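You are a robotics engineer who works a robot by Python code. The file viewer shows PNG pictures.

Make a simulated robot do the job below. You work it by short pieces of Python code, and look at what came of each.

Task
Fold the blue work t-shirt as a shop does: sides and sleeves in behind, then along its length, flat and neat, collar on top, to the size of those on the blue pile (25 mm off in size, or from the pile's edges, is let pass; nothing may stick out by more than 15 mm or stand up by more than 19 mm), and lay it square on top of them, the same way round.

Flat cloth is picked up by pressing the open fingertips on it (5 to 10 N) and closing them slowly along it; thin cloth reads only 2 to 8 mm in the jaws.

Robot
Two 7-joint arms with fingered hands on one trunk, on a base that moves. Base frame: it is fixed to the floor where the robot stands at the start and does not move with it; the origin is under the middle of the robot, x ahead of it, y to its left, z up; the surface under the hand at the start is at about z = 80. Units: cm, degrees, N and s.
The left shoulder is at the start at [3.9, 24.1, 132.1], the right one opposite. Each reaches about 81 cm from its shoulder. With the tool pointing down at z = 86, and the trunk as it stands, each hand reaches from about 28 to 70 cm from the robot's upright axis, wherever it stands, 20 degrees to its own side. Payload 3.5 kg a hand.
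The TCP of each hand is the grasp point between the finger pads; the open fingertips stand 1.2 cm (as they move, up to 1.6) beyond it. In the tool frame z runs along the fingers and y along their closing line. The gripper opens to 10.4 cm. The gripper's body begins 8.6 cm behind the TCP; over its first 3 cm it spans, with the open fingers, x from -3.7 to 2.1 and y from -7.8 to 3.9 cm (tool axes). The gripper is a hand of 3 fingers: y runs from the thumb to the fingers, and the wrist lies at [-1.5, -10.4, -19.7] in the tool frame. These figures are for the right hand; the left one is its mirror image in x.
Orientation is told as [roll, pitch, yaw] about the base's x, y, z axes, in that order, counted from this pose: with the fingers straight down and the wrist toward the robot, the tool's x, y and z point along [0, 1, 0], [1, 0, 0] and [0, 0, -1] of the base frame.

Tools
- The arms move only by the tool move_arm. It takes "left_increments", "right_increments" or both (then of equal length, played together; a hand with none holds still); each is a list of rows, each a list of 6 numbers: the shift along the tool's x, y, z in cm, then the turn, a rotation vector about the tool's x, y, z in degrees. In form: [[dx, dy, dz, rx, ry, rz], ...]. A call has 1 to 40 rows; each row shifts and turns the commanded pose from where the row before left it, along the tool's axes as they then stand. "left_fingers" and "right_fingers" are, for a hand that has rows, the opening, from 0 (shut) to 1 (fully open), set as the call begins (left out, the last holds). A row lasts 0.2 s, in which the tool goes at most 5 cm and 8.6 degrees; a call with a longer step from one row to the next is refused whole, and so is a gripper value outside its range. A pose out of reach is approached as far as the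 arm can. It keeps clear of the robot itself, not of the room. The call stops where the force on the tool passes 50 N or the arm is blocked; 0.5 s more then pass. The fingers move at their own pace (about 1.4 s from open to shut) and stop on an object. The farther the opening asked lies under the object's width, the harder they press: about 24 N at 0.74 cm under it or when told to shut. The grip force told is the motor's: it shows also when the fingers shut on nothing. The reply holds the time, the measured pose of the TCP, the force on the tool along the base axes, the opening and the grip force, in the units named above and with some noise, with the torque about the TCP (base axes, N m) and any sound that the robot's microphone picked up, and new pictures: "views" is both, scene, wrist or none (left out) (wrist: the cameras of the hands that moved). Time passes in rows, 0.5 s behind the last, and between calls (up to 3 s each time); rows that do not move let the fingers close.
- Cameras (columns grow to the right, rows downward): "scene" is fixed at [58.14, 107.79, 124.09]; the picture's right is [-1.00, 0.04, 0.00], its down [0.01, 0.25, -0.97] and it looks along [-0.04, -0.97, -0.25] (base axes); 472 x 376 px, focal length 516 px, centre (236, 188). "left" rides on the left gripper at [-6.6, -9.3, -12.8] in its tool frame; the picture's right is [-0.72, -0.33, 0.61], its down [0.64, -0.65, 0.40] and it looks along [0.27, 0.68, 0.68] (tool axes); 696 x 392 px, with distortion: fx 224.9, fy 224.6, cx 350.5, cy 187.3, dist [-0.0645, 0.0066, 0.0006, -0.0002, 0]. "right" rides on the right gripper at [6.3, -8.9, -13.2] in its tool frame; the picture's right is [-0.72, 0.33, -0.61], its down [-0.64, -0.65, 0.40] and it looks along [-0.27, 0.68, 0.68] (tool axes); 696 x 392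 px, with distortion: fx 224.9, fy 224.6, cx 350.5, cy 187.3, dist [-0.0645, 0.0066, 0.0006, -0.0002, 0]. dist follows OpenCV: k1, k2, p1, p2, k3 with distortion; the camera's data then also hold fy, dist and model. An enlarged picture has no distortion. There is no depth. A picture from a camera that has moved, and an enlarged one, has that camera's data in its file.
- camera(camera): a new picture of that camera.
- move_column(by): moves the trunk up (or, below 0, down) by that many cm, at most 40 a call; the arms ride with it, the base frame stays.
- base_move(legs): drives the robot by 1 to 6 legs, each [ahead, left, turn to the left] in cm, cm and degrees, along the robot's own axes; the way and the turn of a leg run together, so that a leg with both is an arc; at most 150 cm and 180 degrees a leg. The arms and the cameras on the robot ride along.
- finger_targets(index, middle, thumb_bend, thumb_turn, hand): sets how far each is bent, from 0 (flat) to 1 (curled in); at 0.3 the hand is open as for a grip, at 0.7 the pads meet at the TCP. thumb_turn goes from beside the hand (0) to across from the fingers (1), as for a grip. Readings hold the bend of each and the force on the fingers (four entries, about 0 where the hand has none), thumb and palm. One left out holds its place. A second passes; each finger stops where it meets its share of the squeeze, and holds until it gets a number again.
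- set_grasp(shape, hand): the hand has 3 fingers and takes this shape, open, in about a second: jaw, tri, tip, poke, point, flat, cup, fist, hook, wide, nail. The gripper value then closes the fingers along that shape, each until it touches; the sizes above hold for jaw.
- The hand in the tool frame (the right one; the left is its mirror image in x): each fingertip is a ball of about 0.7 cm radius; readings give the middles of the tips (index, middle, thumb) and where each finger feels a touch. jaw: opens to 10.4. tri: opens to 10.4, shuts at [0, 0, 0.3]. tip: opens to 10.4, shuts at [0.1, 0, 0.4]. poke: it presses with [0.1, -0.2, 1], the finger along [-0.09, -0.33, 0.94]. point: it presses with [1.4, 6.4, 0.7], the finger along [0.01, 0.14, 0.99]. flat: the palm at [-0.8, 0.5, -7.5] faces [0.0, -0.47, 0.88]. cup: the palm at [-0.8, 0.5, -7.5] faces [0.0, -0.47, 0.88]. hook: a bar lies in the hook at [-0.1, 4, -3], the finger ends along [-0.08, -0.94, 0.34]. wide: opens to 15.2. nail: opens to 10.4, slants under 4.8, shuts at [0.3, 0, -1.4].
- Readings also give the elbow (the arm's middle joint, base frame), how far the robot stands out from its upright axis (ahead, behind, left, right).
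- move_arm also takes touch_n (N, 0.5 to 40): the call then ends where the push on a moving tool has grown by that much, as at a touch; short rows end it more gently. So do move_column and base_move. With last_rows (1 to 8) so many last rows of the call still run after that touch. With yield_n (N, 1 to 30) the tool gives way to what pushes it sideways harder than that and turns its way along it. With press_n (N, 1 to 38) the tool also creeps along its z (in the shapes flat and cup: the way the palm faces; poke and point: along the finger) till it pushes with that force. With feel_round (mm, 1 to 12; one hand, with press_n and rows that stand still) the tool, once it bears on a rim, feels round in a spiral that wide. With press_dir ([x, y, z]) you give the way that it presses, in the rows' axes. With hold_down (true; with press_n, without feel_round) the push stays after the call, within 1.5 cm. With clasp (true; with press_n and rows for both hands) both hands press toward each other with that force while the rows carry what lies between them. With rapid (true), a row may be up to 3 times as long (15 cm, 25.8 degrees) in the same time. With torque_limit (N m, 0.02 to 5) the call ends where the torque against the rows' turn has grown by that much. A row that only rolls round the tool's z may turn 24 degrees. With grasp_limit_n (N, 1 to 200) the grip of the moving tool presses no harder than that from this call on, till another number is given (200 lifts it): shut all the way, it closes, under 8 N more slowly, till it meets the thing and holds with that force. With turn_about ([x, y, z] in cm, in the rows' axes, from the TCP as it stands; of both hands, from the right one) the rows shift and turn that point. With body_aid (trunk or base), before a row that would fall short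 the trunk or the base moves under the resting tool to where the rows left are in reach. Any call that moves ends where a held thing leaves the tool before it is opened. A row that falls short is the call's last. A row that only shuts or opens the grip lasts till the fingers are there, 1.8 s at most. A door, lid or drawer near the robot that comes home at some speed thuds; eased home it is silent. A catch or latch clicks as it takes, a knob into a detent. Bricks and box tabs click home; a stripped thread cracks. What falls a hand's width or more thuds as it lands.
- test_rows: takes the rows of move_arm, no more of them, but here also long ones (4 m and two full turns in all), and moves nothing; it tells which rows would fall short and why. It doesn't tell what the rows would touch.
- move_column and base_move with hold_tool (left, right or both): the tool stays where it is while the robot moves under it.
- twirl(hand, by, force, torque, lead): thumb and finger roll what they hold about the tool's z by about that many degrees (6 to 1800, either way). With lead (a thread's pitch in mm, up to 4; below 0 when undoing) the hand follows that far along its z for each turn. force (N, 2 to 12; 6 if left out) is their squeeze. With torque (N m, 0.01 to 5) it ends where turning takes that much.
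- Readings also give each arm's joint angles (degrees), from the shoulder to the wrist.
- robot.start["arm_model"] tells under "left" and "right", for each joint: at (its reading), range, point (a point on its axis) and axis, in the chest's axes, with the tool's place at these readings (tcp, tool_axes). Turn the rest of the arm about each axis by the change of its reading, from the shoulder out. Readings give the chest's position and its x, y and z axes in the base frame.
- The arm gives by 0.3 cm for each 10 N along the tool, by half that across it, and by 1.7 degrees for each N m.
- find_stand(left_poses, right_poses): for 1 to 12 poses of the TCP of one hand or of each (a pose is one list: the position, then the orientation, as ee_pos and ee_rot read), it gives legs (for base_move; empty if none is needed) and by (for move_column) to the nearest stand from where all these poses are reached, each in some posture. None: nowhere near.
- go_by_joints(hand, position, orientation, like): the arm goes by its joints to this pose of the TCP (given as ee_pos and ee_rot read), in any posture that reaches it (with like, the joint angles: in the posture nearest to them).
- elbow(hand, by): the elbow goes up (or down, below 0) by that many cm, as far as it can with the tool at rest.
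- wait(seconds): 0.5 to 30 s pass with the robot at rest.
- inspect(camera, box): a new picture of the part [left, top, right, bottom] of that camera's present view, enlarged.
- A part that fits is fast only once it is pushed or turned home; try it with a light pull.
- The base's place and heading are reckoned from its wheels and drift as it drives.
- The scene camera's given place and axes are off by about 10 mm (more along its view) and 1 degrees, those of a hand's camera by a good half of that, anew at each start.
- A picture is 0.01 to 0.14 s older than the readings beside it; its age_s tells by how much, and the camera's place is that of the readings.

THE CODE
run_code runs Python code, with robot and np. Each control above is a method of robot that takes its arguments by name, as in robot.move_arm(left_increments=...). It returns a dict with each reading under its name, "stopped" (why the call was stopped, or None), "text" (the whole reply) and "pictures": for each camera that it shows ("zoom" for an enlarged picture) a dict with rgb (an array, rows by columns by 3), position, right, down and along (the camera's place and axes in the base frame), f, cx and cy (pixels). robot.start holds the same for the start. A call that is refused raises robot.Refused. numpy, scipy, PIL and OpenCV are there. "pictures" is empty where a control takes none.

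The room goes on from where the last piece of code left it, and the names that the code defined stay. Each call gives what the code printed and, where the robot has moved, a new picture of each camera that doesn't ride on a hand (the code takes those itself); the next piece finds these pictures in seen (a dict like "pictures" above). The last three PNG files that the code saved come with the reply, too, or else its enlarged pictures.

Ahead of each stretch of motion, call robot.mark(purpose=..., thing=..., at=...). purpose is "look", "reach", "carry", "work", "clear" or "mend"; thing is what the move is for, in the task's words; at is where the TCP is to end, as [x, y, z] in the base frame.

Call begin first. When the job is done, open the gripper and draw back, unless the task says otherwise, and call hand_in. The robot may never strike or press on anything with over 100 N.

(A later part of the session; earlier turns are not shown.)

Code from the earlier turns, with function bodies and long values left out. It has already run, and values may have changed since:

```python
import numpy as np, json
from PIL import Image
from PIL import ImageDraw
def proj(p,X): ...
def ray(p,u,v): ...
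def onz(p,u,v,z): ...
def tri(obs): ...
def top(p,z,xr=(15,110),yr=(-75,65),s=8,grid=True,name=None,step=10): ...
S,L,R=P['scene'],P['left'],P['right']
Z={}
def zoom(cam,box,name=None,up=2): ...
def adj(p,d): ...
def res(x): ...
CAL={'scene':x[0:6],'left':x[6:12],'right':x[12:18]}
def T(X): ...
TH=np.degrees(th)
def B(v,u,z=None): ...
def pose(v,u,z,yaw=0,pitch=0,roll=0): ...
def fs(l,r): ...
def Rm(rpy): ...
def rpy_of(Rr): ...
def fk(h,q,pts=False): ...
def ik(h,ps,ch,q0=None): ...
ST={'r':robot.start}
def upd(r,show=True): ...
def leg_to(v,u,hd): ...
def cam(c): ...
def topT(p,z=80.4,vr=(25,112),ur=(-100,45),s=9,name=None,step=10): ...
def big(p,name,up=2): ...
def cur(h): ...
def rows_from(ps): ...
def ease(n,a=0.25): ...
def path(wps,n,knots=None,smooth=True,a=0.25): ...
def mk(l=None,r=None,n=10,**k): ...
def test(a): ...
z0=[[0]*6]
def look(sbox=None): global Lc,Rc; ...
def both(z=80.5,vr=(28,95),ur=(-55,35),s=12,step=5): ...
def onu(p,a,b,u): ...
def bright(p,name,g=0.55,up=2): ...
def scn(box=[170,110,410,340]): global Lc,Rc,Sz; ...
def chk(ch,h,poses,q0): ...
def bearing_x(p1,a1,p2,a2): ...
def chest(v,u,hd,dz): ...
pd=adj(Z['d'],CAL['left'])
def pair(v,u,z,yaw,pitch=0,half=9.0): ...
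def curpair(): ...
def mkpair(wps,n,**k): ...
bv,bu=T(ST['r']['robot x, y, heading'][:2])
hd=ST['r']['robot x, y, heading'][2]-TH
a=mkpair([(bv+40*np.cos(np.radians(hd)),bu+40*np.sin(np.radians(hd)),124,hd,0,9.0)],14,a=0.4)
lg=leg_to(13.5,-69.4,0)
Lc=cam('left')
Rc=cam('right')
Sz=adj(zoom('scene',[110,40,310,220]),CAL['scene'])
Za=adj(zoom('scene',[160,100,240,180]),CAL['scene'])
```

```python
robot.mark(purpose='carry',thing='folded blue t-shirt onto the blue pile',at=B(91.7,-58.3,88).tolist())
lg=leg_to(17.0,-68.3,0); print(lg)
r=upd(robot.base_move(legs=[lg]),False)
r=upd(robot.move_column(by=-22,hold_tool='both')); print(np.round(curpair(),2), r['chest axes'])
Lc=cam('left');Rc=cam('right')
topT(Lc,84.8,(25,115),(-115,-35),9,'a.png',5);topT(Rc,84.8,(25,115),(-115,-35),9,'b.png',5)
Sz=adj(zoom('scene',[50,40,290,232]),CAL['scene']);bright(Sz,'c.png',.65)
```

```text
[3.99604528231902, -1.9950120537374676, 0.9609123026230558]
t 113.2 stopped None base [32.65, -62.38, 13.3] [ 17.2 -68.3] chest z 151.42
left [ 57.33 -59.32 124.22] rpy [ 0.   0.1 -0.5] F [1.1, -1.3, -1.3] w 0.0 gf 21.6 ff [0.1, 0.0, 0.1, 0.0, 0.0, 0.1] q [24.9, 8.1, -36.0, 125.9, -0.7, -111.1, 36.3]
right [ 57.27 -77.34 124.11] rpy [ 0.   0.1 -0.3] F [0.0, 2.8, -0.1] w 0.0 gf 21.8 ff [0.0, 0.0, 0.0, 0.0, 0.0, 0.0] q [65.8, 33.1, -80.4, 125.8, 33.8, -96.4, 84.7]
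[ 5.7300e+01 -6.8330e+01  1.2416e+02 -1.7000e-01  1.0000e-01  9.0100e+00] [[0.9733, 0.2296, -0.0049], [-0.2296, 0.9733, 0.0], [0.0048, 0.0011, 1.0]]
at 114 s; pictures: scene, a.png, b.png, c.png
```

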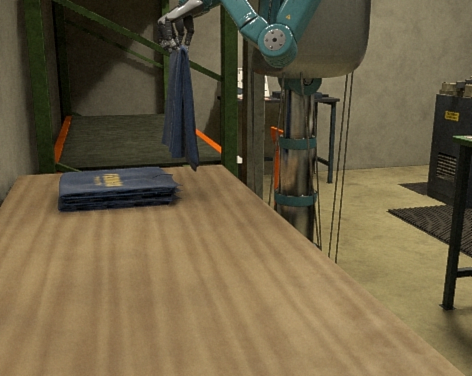

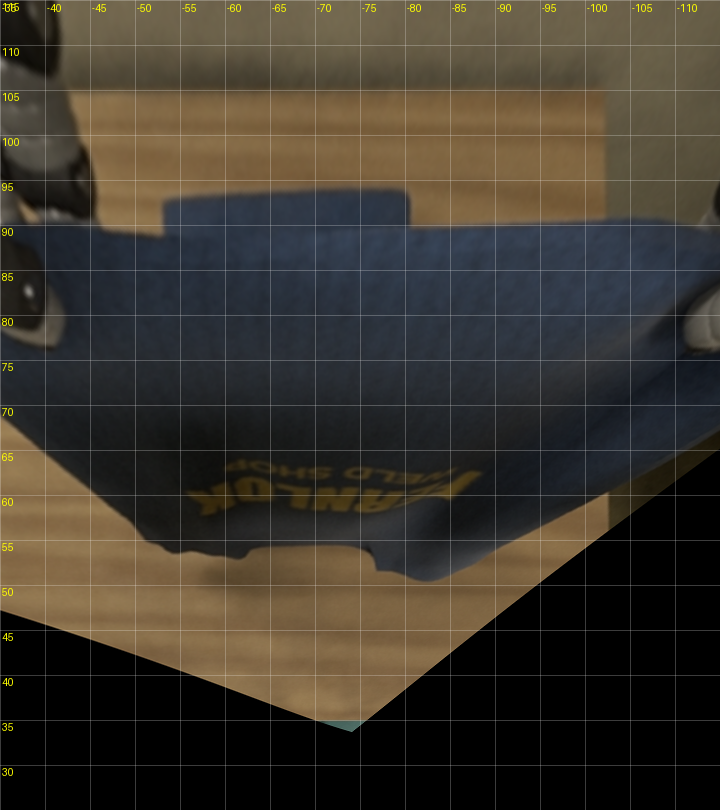

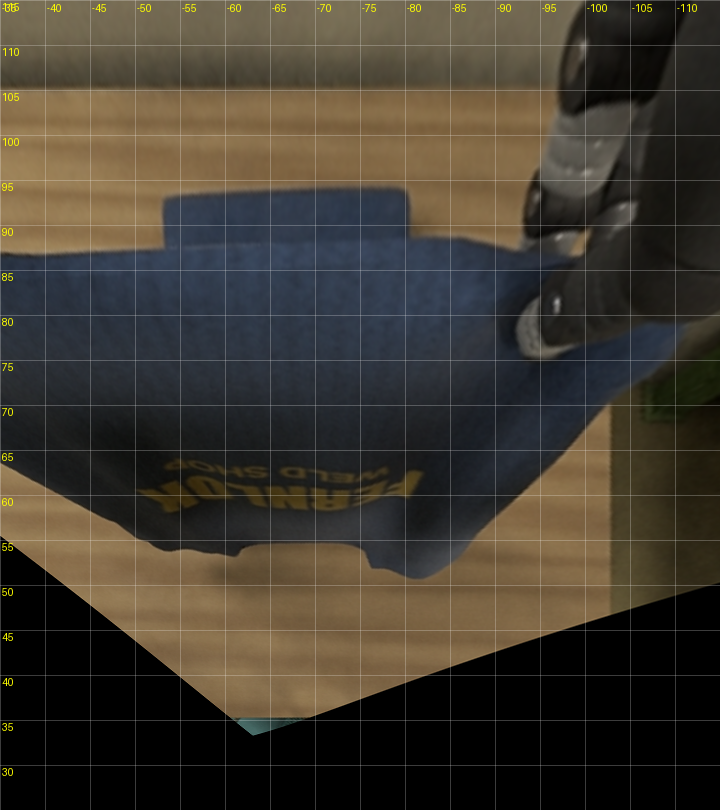

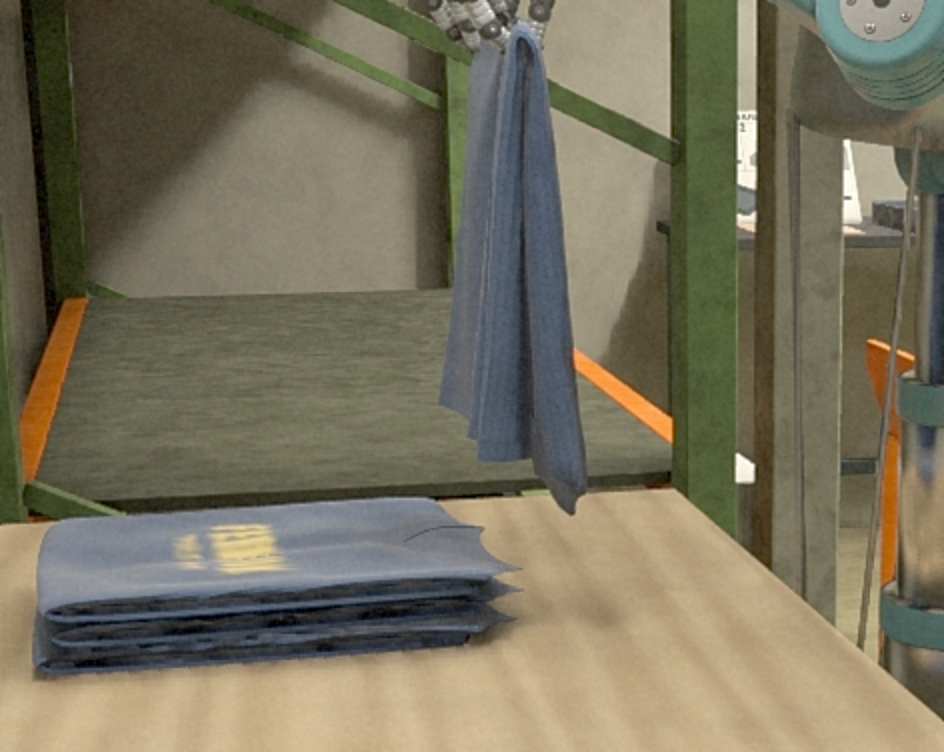

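```python
print(r['text'][:300])
a=mkpair([(55.7,-68.3,117.5,1.5,0,9),(56.3,-68.3,115,1.5,0,9),(61.5,-68.2,113.8,1.5,-2,9),(68,-68,110.4,1.5,-5,9),(75,-67.8,104,1.5,-8,9)],24,a=0.15)
t=robot.test_rows(**a)['text'];print(t)
if t.startswith('every row'):
    r=upd(robot.move_arm(**a)); print(np.round(curpair(),1))
    Lc=cam('left');Rc=cam('right');bright(Lc,'a.png',.7);bright(Rc,'b.png',.7)
    Sz=adj(zoom('scene',[50,90,220,226]),CAL['scene']);bright(Sz,'c.png',.65)
```

```text
t: 113.2
left_ee_pos: [69.56, -44.35, 124.22]
left_ee_rot: [0.0, 0.1, 13.0]
left_ft_force: [1.1, -1.3, -1.3]
left_moment: [0.19, 0.05, 0.0]
left_grip_width: 0.0
left_gripper_force: 21.6
left_shape: jaw
left_bend: [0.71, 0.7, 0.66, 1.0]
left_finger forces: [0.1, 0.0, 0.1, 0.0, 0.0, 0.1]
left_fingerti
every row is in reach
left fingertips at the last pose, as now bent (base frame): [[86.6, -40.4, 103.7], [86.4, -38.3, 103.6], [84.8, -39.7, 103.4]]
right fingertips at the last pose, as now bent (base frame): [[91.0, -56.6, 103.6], [91.5, -58.3, 103.7], [89.5, -57.2, 103.4]]
t 118.9 stopped None base [32.65, -62.38, 13.3] [ 17.2 -68.3] chest z 151.4
left [ 74.82 -58.77 104.03] rpy [ 0.  -7.9  1.3] F [1.0, -1.0, -1.6] w 0.0 gf 21.8 ff [0.1, 0.1, 0.0, 0.0, 0.0, 0.0] q [35.0, 5.5, -44.5, 59.7, -5.3, -49.5, 49.3]
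right [ 75.26 -76.81 104.02] rpy [-0.1 -8.   1.5] F [-0.4, 2.1, 0.8] w 0.0 gf 21.6 ff [0.0, 0.0, 0.1, 0.0, 0.0, 0.0] q [54.8, 12.4, -87.5, 56.9, 14.4, -44.6, 76.2]
[ 75.  -67.8 104.    1.4  -8.    9. ]
at 120 s; pictures: scene, a.png, b.png, c.png
```

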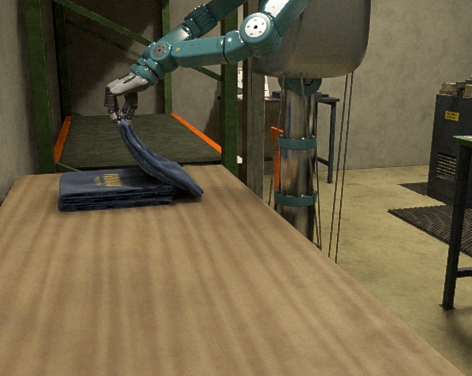

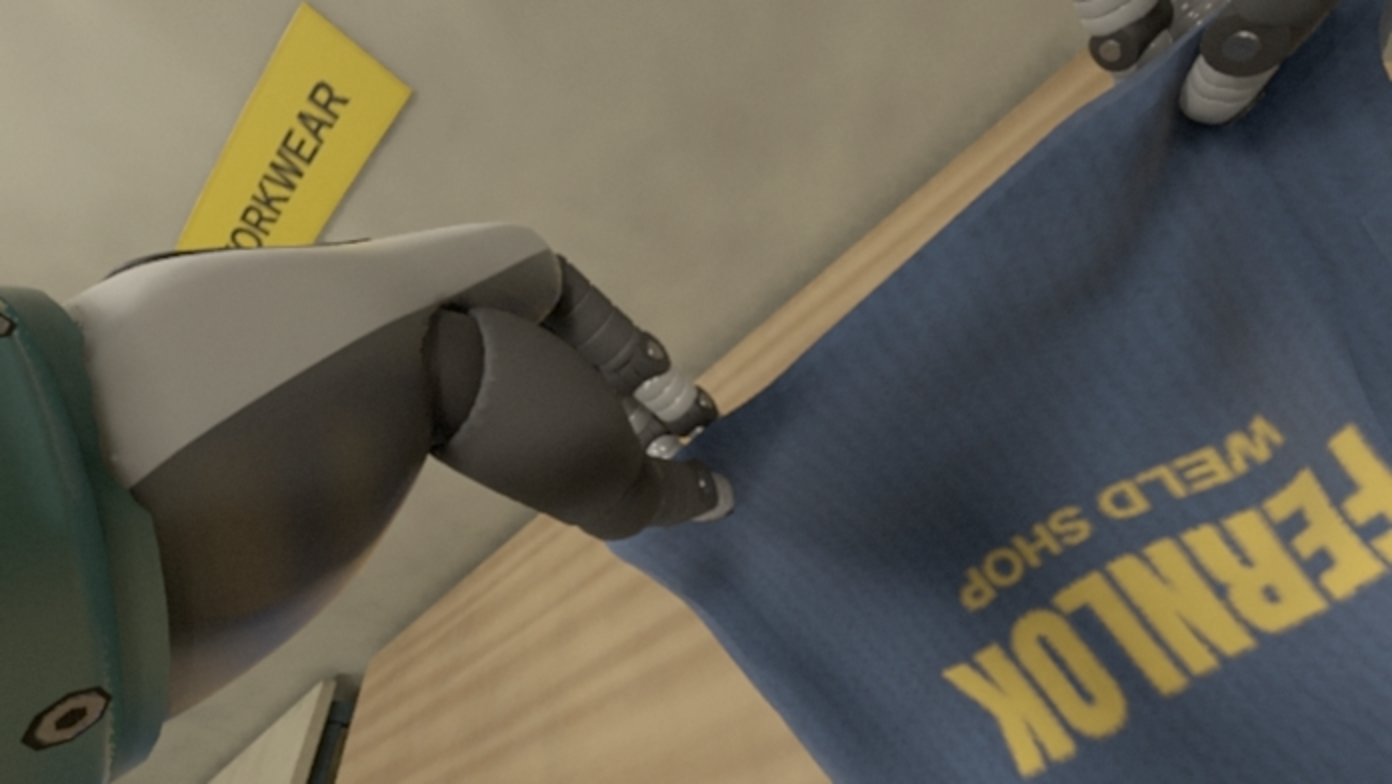

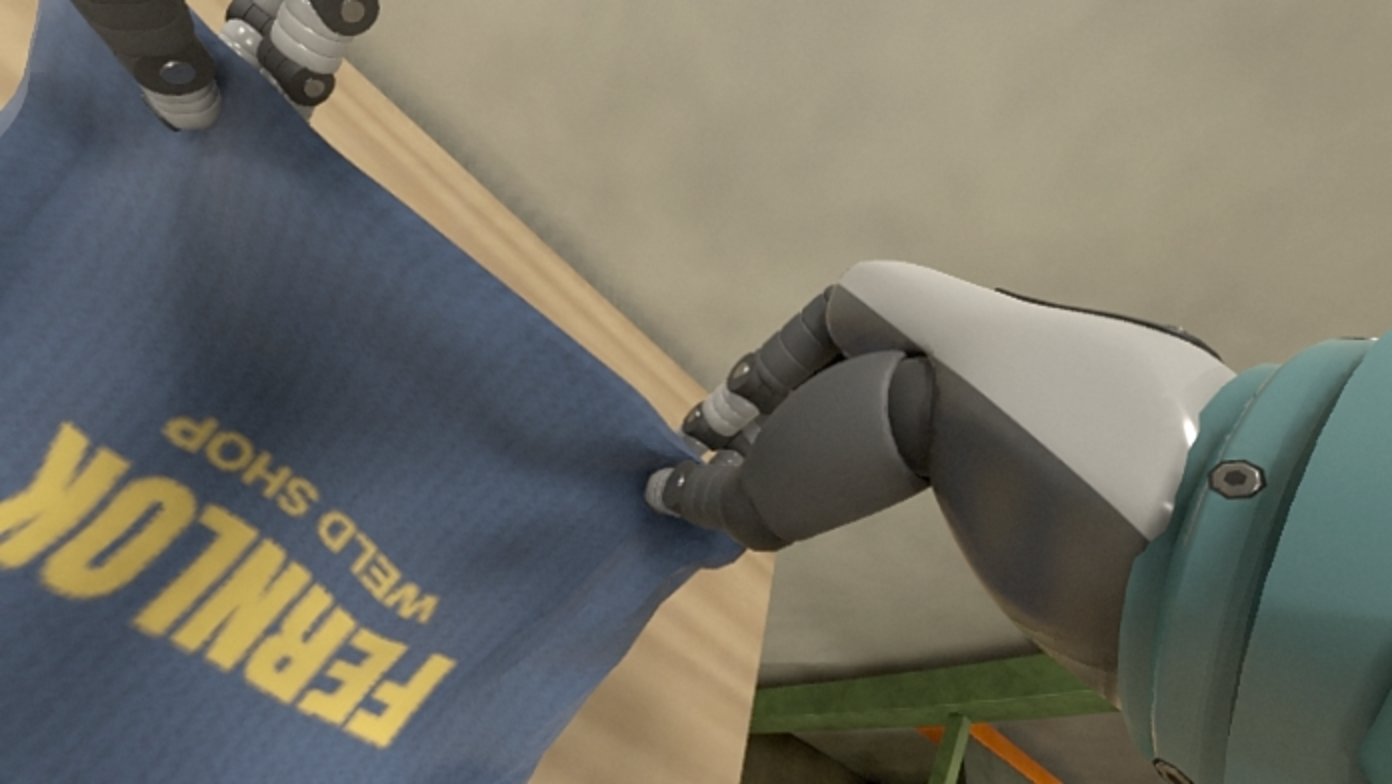

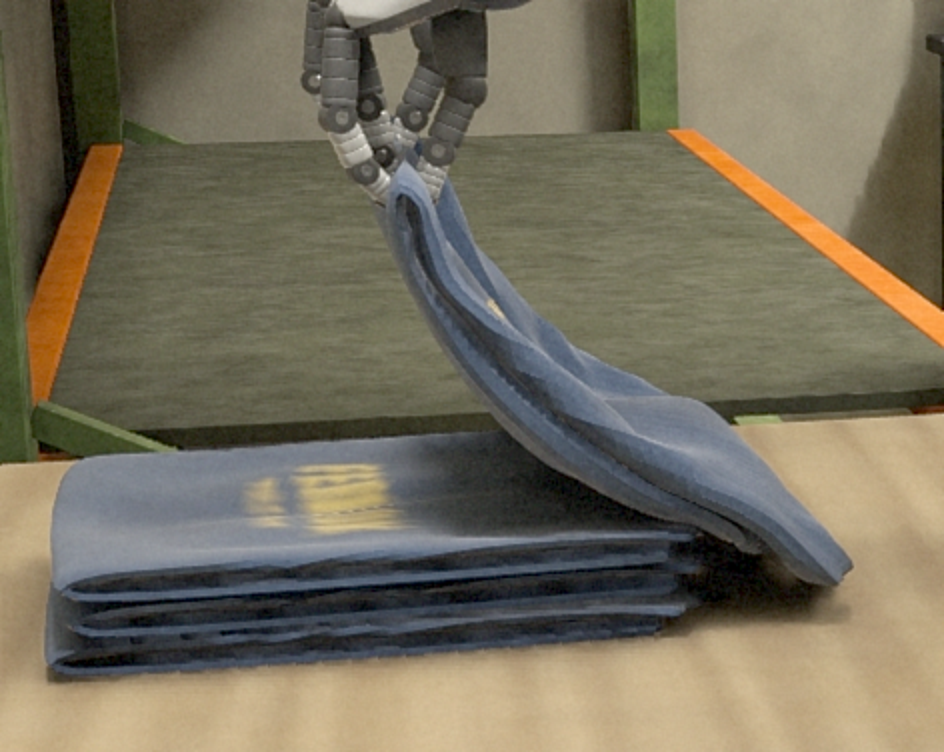

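```python
Zt=adj(zoom('scene',[225,0,385,128]),CAL['scene']);bright(Zt,'a.png',.65)
d=ImageDraw.Draw(im:=Image.open('a.png'))
for ahead,col in [(12,'red'),(14,'yellow'),(16.8,'cyan')]:
    for lat in (-14,0,14):
        pp=proj(Zt,np.array([B(17.2+ahead,-69.4+lat,z) for z in (100,140)]))*2
        d.line([tuple(pp[0]),tuple(pp[1])],fill=col)
im.save('a.png')
Ss=adj(S,CAL['scene'])
```

```text
at 120 s; pictures: a.png
```

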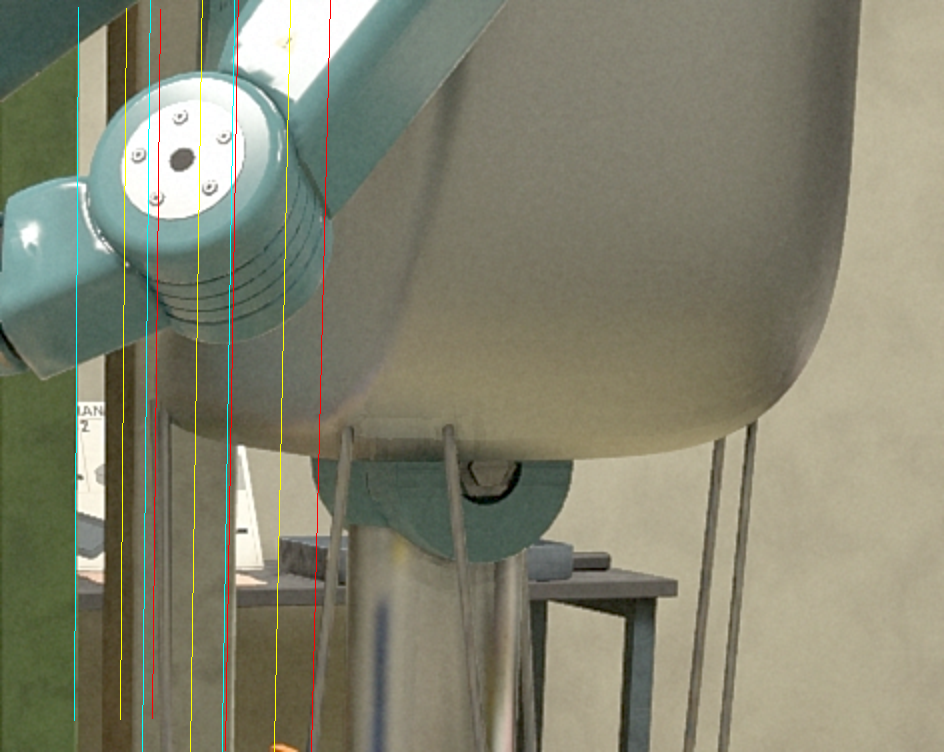

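```python
r=upd(robot.move_column(by=-34,hold_tool='both')); print(np.round(curpair(),2), r['chest axes'],T(r['chest position']).round(1),r['left_elbow'],r['right_elbow'])
print(r['text'][-500:])
a=mkpair([(82,-67.5,97,1.5,-9,9),(87.5,-67.3,92,1.5,-9,9),(91.6,-67.2,88.8,1.5,-9,9)],18,a=0.2)
test(a)
Sz=adj(zoom('scene',[50,90,220,226]),CAL['scene']);bright(Sz,'c.png',.65)
```

```text
t 125.4 stopped None base [32.65, -62.38, 13.3] [ 17.2 -68.3] chest z 117.53
left [ 74.75 -58.79 104.05] rpy [ 0.  -7.9  1.3] F [1.2, -1.2, -2.1] w 0.0 gf 21.8 ff [0.1, 0.0, 0.0, 0.0, 0.0, 0.0] q [63.4, 7.4, -33.3, 105.9, 11.2, -110.2, 37.2]
right [ 75.24 -76.81 103.98] rpy [ 0.  -8.   1.4] F [0.4, 1.9, 0.4] w 0.0 gf 21.9 ff [0.0, 0.0, 0.1, 0.0, 0.1, 0.0] q [91.5, 27.3, -71.8, 104.0, 44.4, -90.1, 67.2]
[ 74.99 -67.8  104.02   1.55  -7.95   9.01] [[0.9618, 0.2269, -0.1535], [-0.2296, 0.9733, 0.0], [0.1494, 0.0352, 0.9882]] [ 22.7 -68.2 117.5] [59.0, -29.0, 101.7] [75.2, -88.7, 114.6]
2, 0.66, 1.0]
right_finger forces: [0.0, 0.0, 0.1, 0.0, 0.1, 0.0]
right_fingertips: [[0.65, 0.17, 0.48], [-1.27, 0.11, 0.25], [0.31, -1.46, 0.42]]
right_joint angles: [91.5, 27.3, -71.8, 104.0, 44.4, -90.1, 67.2]
right_elbow: [75.2, -88.7, 114.6]
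trunk travel left (down, up): [-26.8, 48.6]
robot x, y, heading: [32.65, -62.38, 13.3]
stands out: [62.0, 24.0, 33.0, 42.0]
chest position: [37.94, -61.06, 117.53]
chest axes: [[0.9618, 0.2269, -0.1535], [-0.2296, 0.9733, 0.0], [0.1494, 0.0352, 0.9882]]
every row is in reach
left fingertips at the last pose, as now bent (base frame): [[102.7, -35.9, 88.5], [102.5, -33.8, 88.3], [100.8, -35.1, 88.3]]
right fingertips at the last pose, as now bent (base frame): [[107.1, -52.1, 88.5], [107.5, -53.8, 88.6], [105.6, -52.7, 88.2]]
at 126 s; pictures: scene, c.png
```

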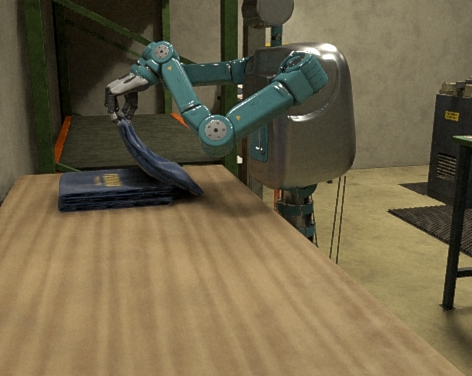

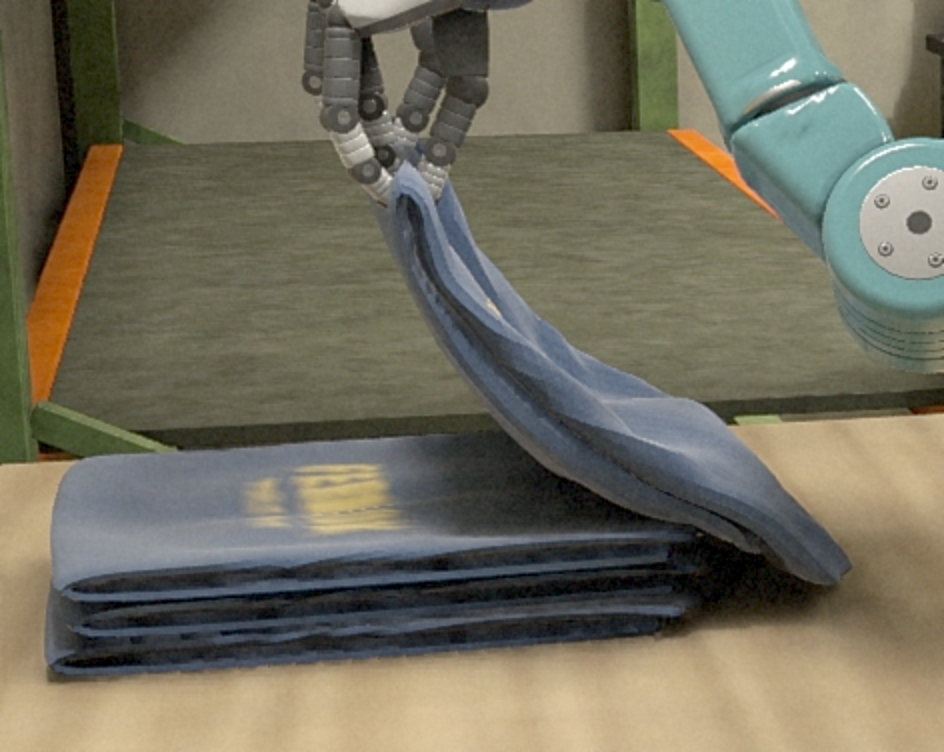

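```python
a=mkpair([(82,-67.5,97.5,1.5,-8,9),(87.3,-67.3,92.3,1.5,-7,9),(90.6,-67.2,88.8,1.5,-6,9)],18,a=0.2)
t=robot.test_rows(**a)['text'];print(t)
if t.startswith('every row'):
    r=upd(robot.move_arm(**a)); print(np.round(curpair(),1))
    Lc=cam('left');Rc=cam('right');bright(Lc,'a.png',.7);bright(Rc,'b.png',.7)
    Sz=adj(zoom('scene',[48,115,198,235]),CAL['scene']);bright(Sz,'c.png',.65)
```

```text
every row is in reach
left fingertips at the last pose, as now bent (base frame): [[101.7, -36.1, 88.5], [101.5, -34.0, 88.2], [99.8, -35.3, 88.3]]
right fingertips at the last pose, as now bent (base frame): [[106.2, -52.3, 88.4], [106.5, -54.1, 88.5], [104.6, -53.0, 88.3]]
t 129.9 stopped None base [32.65, -62.38, 13.3] [ 17.2 -68.3] chest z 117.44
left [ 90.39 -58.13  88.87] rpy [ 0.1 -6.3  1.6] F [0.3, -1.6, -0.5] w 0.0 gf 22.1 ff [0.0, 0.0, 0.0, 0.0, 0.1, 0.1] q [72.1, 2.5, -44.6, 46.9, 16.6, -61.8, 35.4]
right [ 90.77 -76.24  88.83] rpy [ 0.  -6.3  1.5] F [-0.7, 2.5, 1.7] w 0.0 gf 22.1 ff [0.1, 0.0, 0.0, 0.1, 0.0, 0.0] q [83.3, 3.9, -74.7, 40.4, 41.0, -52.4, 43.6]
[ 90.6 -67.2  88.8   1.2  -6.3   9.1]
at 130 s; pictures: scene, a.png, b.png, c.png
```

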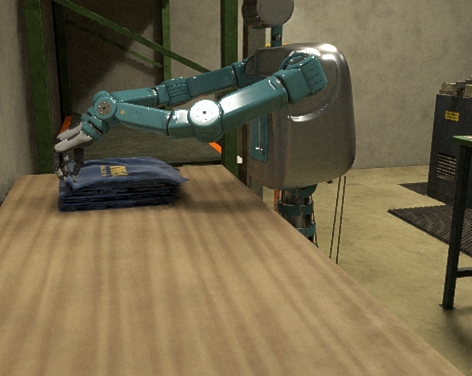

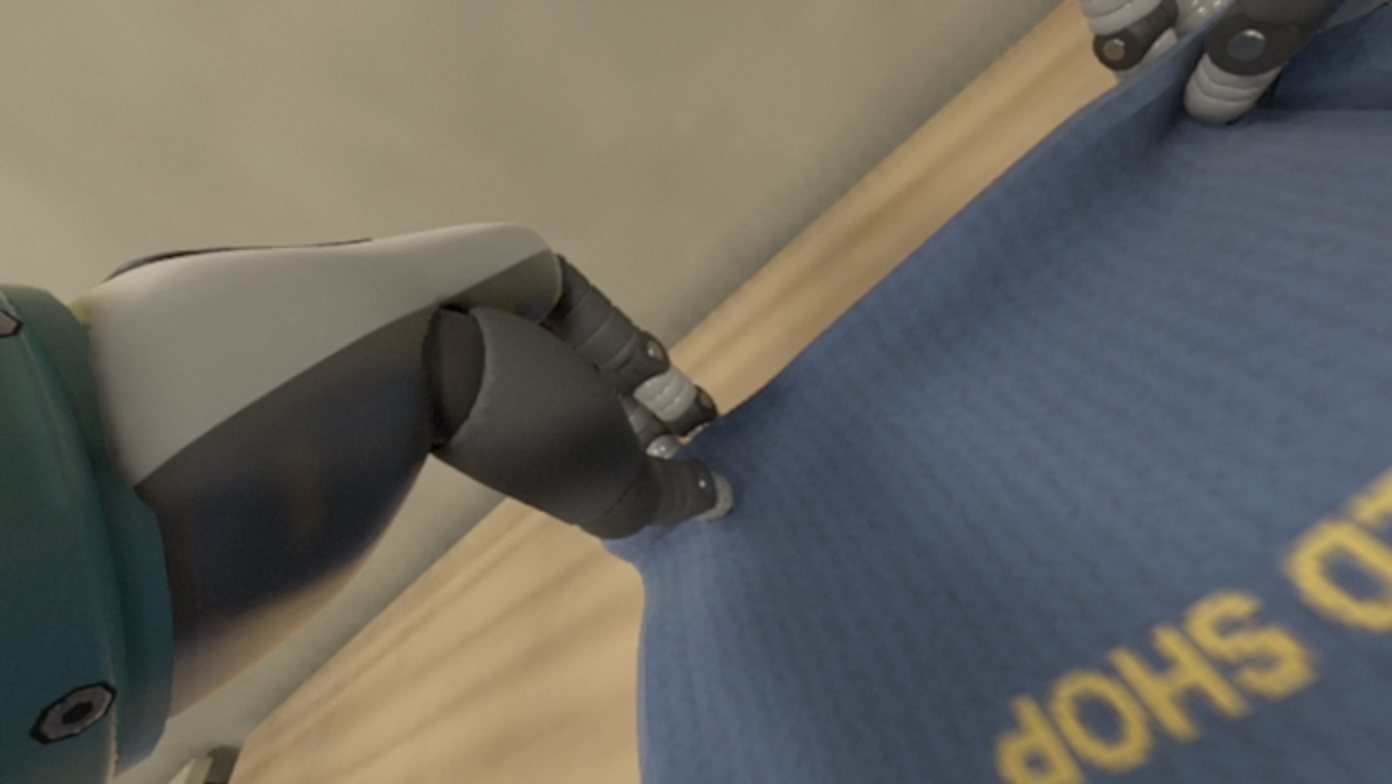

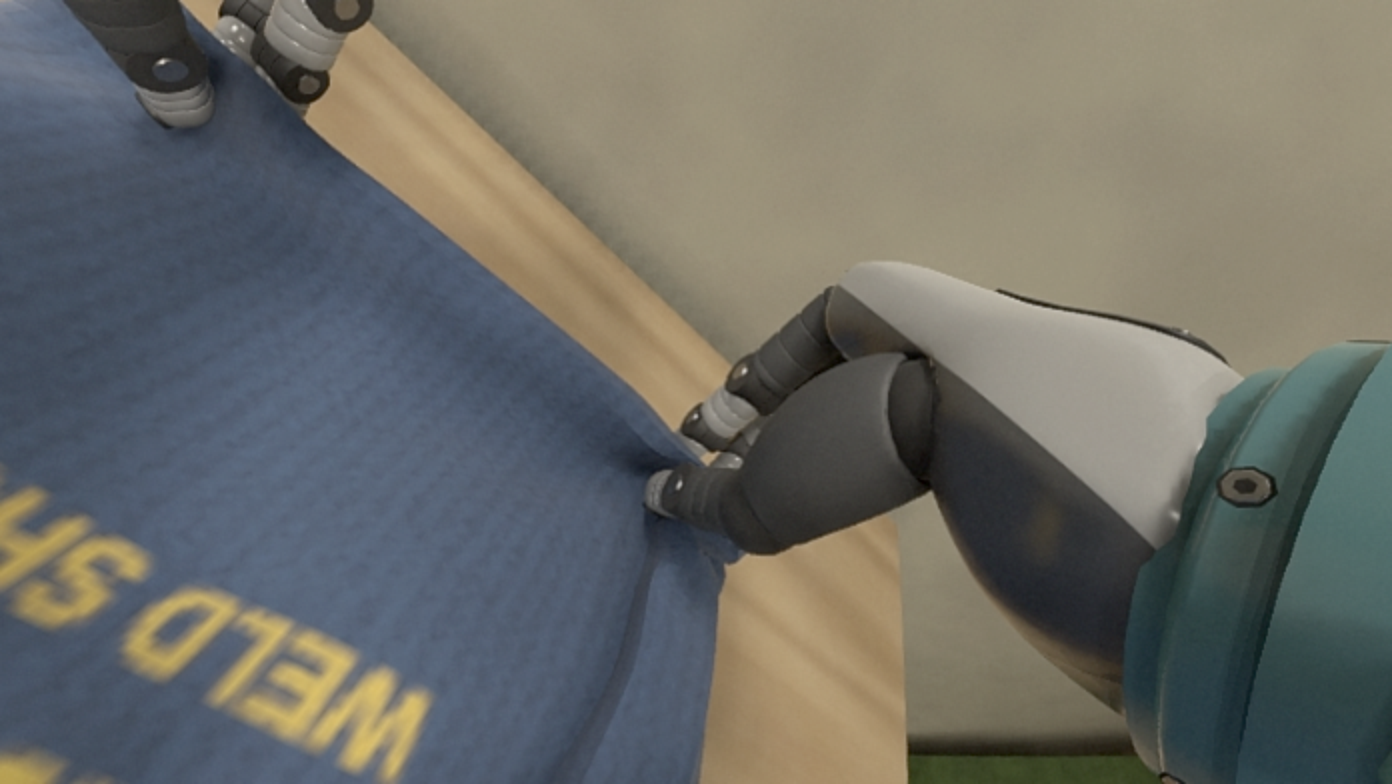

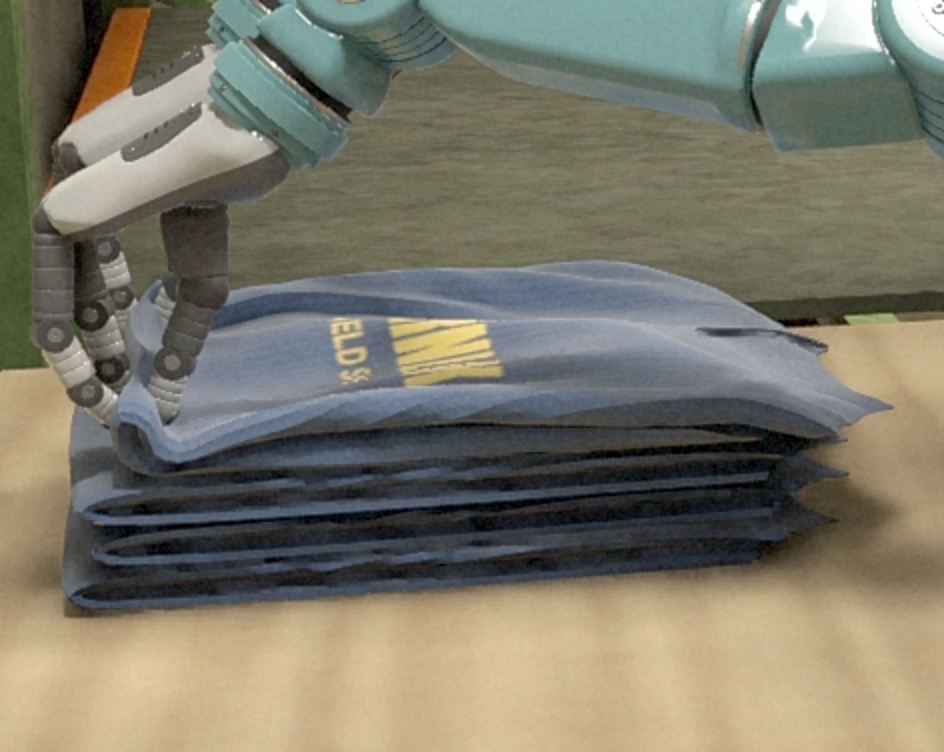

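```python
Za=adj(zoom('scene',[115,145,195,209]),CAL['scene']);bright(Za,'a.png',.6)
Zb=adj(zoom('scene',[55,148,135,212]),CAL['scene']);bright(Zb,'b.png',.6)
for n,(a_,b_,u) in {'our tipL':(893,407,-61),'pile tipL':(848,472,-61.5),'our fold':(115,420,-54.5),'pile fold':(75,510,-54.5),'our top near':(560,388,-57),'our top far':(610,261,-79),'mid ridge':(560,318,-69),'pile top near':(500,470,-55.5)}.items(): print(n,onu(Sz,a_/2,b_/2,u).round(1))
```

```text
our tipL [ 55.1 -61.   86.1]
pile tipL [ 57.3 -61.5  82.8]
our fold [ 90.7 -54.5  89.3]
pile fold [ 92.6 -54.5  85.3]
our top near [ 71.3 -57.   89. ]
our top far [ 66.8 -79.   90.4]
mid ridge [ 70.2 -69.   89.7]
pile top near [ 74.2 -55.5  85.7]
at 130 s; pictures: a.png, b.png
```

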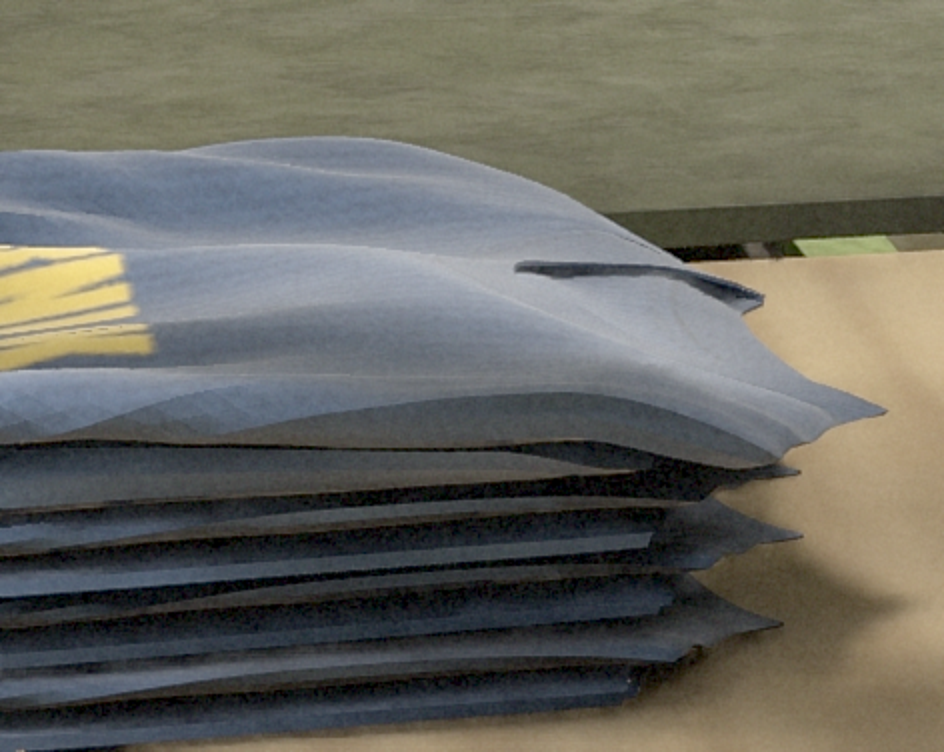

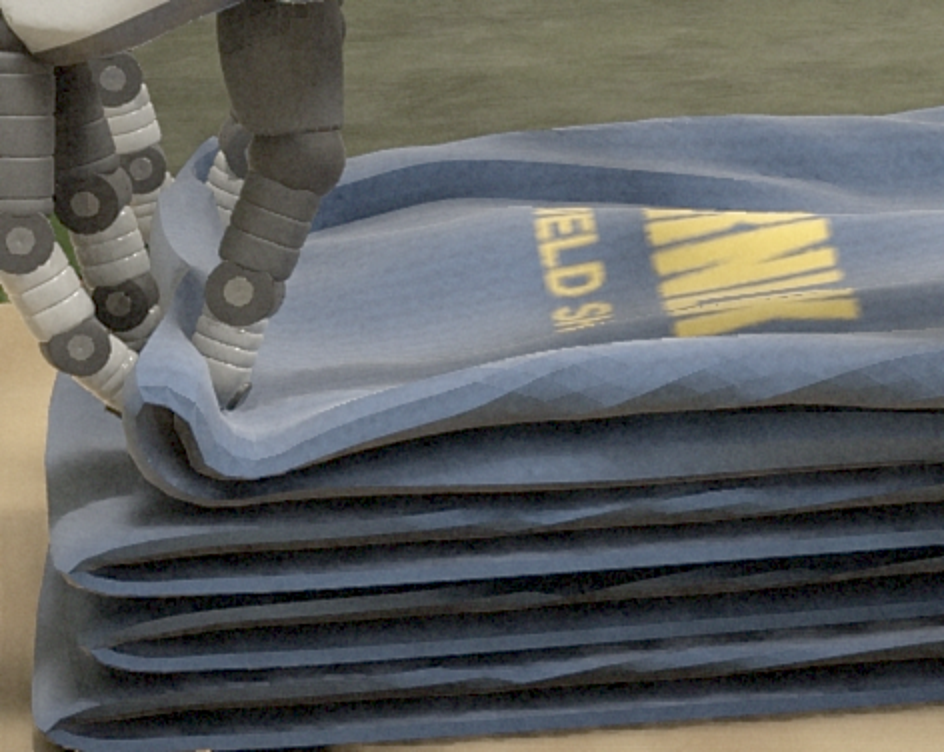

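```python
a=mkpair([(92.1,-67.2,88.4,1.5,-3,9)],5)
t=robot.test_rows(**a)['text'];print(t)
if t.startswith('every row'):
    r=upd(robot.move_arm(**a))
    Sz=adj(zoom('scene',[48,115,198,235]),CAL['scene']);bright(Sz,'c.png',.65)
    for n,(a_,b_,u) in {}.items(): pass
```

```text
every row is in reach
left fingertips at the last pose, as now bent (base frame): [[103.1, -35.9, 88.0], [102.9, -33.8, 87.7], [101.2, -35.1, 87.9]]
right fingertips at the last pose, as now bent (base frame): [[107.7, -51.9, 88.0], [108.0, -53.8, 88.1], [106.1, -52.6, 87.9]]
t 131.3 stopped None base [32.64, -62.38, 13.3] [ 17.2 -68.3] chest z 117.45
left [ 91.78 -58.19  88.42] rpy [ 0.  -3.1  1.3] F [-0.9, -2.0, 1.6] w 0.0 gf 22.3 ff [0.0, 0.0, 0.1, 0.0, 0.0, 0.1] q [79.9, -4.4, -42.8, 25.5, 20.8, -54.3, 28.4]
right [ 91.8  -76.17  88.57] rpy [-0.1 -3.5  1.7] F [-1.0, 1.8, 1.9] w 0.0 gf 21.8 ff [0.1, 0.1, 0.0, 0.0, 0.0, 0.0] q [87.0, -8.5, -70.2, 12.8, 49.3, -45.6, 26.7]
at 131 s; pictures: scene, c.png
```

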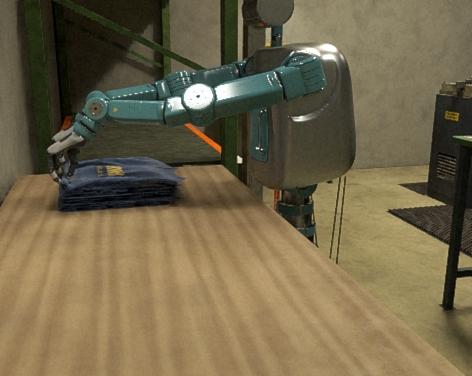

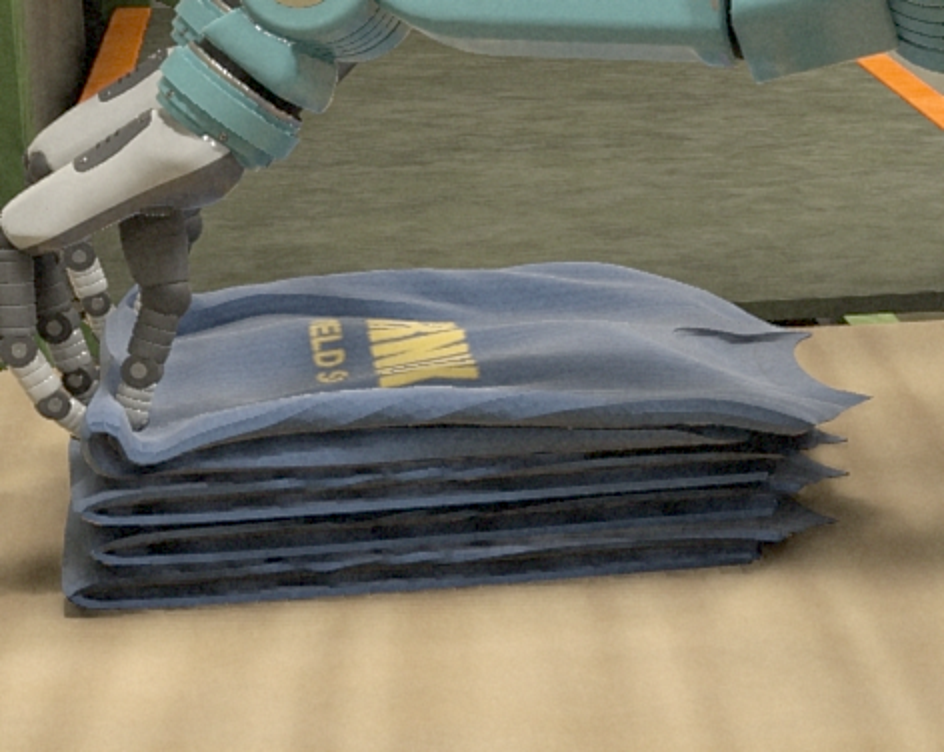

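```python
robot.mark(purpose='clear',thing='folded blue t-shirt on the pile',at=B(68,-50,103).tolist())
up=z0*2+[[0,0,-0.4,0,0,0]]*3
r=upd(robot.move_arm(left_increments=up,right_increments=up,left_fingers=0.33,right_fingers=0.33),False)
a=mk([pose(91.3,-58,94,pitch=-6),pose(82,-54,100,pitch=-6),pose(69,-49.5,103,pitch=-4)],[pose(91.3,-76.3,94,pitch=-6),pose(82,-80.5,100,pitch=-6),pose(69,-85,103,pitch=-4)],n=15)
t=robot.test_rows(**a)['text'];print(t)
if t.startswith('every row'):
    r=upd(robot.move_arm(**a))
    Lc=cam('left');Rc=cam('right')
    topT(Lc,88,(50,100),(-92,-42),16,'a.png',5);topT(Rc,88,(50,100),(-92,-42),16,'b.png',5)
    Sz=adj(zoom('scene',[48,115,198,235]),CAL['scene']);bright(Sz,'c.png',.65)
```

```text
every row is in reach
left fingertips at the last pose, as now bent (base frame): [[81.2, -32.1, 102.8], [80.8, -30.5, 102.8], [76.1, -32.8, 102.6]]
right fingertips at the last pose, as now bent (base frame): [[89.1, -65.4, 102.8], [89.6, -67.1, 102.8], [84.4, -67.2, 102.5]]
t 136.8 stopped None base [32.65, -62.38, 13.3] [ 17.2 -68.3] chest z 117.37
left [ 69.01 -49.57 103.01] rpy [ 0.1 -3.9  0. ] F [1.5, -0.8, -0.9] w 3.66 gf 0.0 ff [0.0, 0.0, 0.1, 0.0, 0.0, 0.0] q [68.9, 38.5, -42.8, 122.3, 42.5, -105.3, 54.1]
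right [ 68.98 -85.02 103.02] rpy [ 0.2 -4.2 -0.4] F [0.3, 2.4, 0.5] w 3.7 gf 0.0 ff [0.1, 0.0, 0.1, 0.0, 0.0, 0.0] q [91.7, 45.5, -71.6, 121.7, 53.0, -91.2, 70.4]
at 137 s; pictures: scene, a.png, b.png, c.png
```

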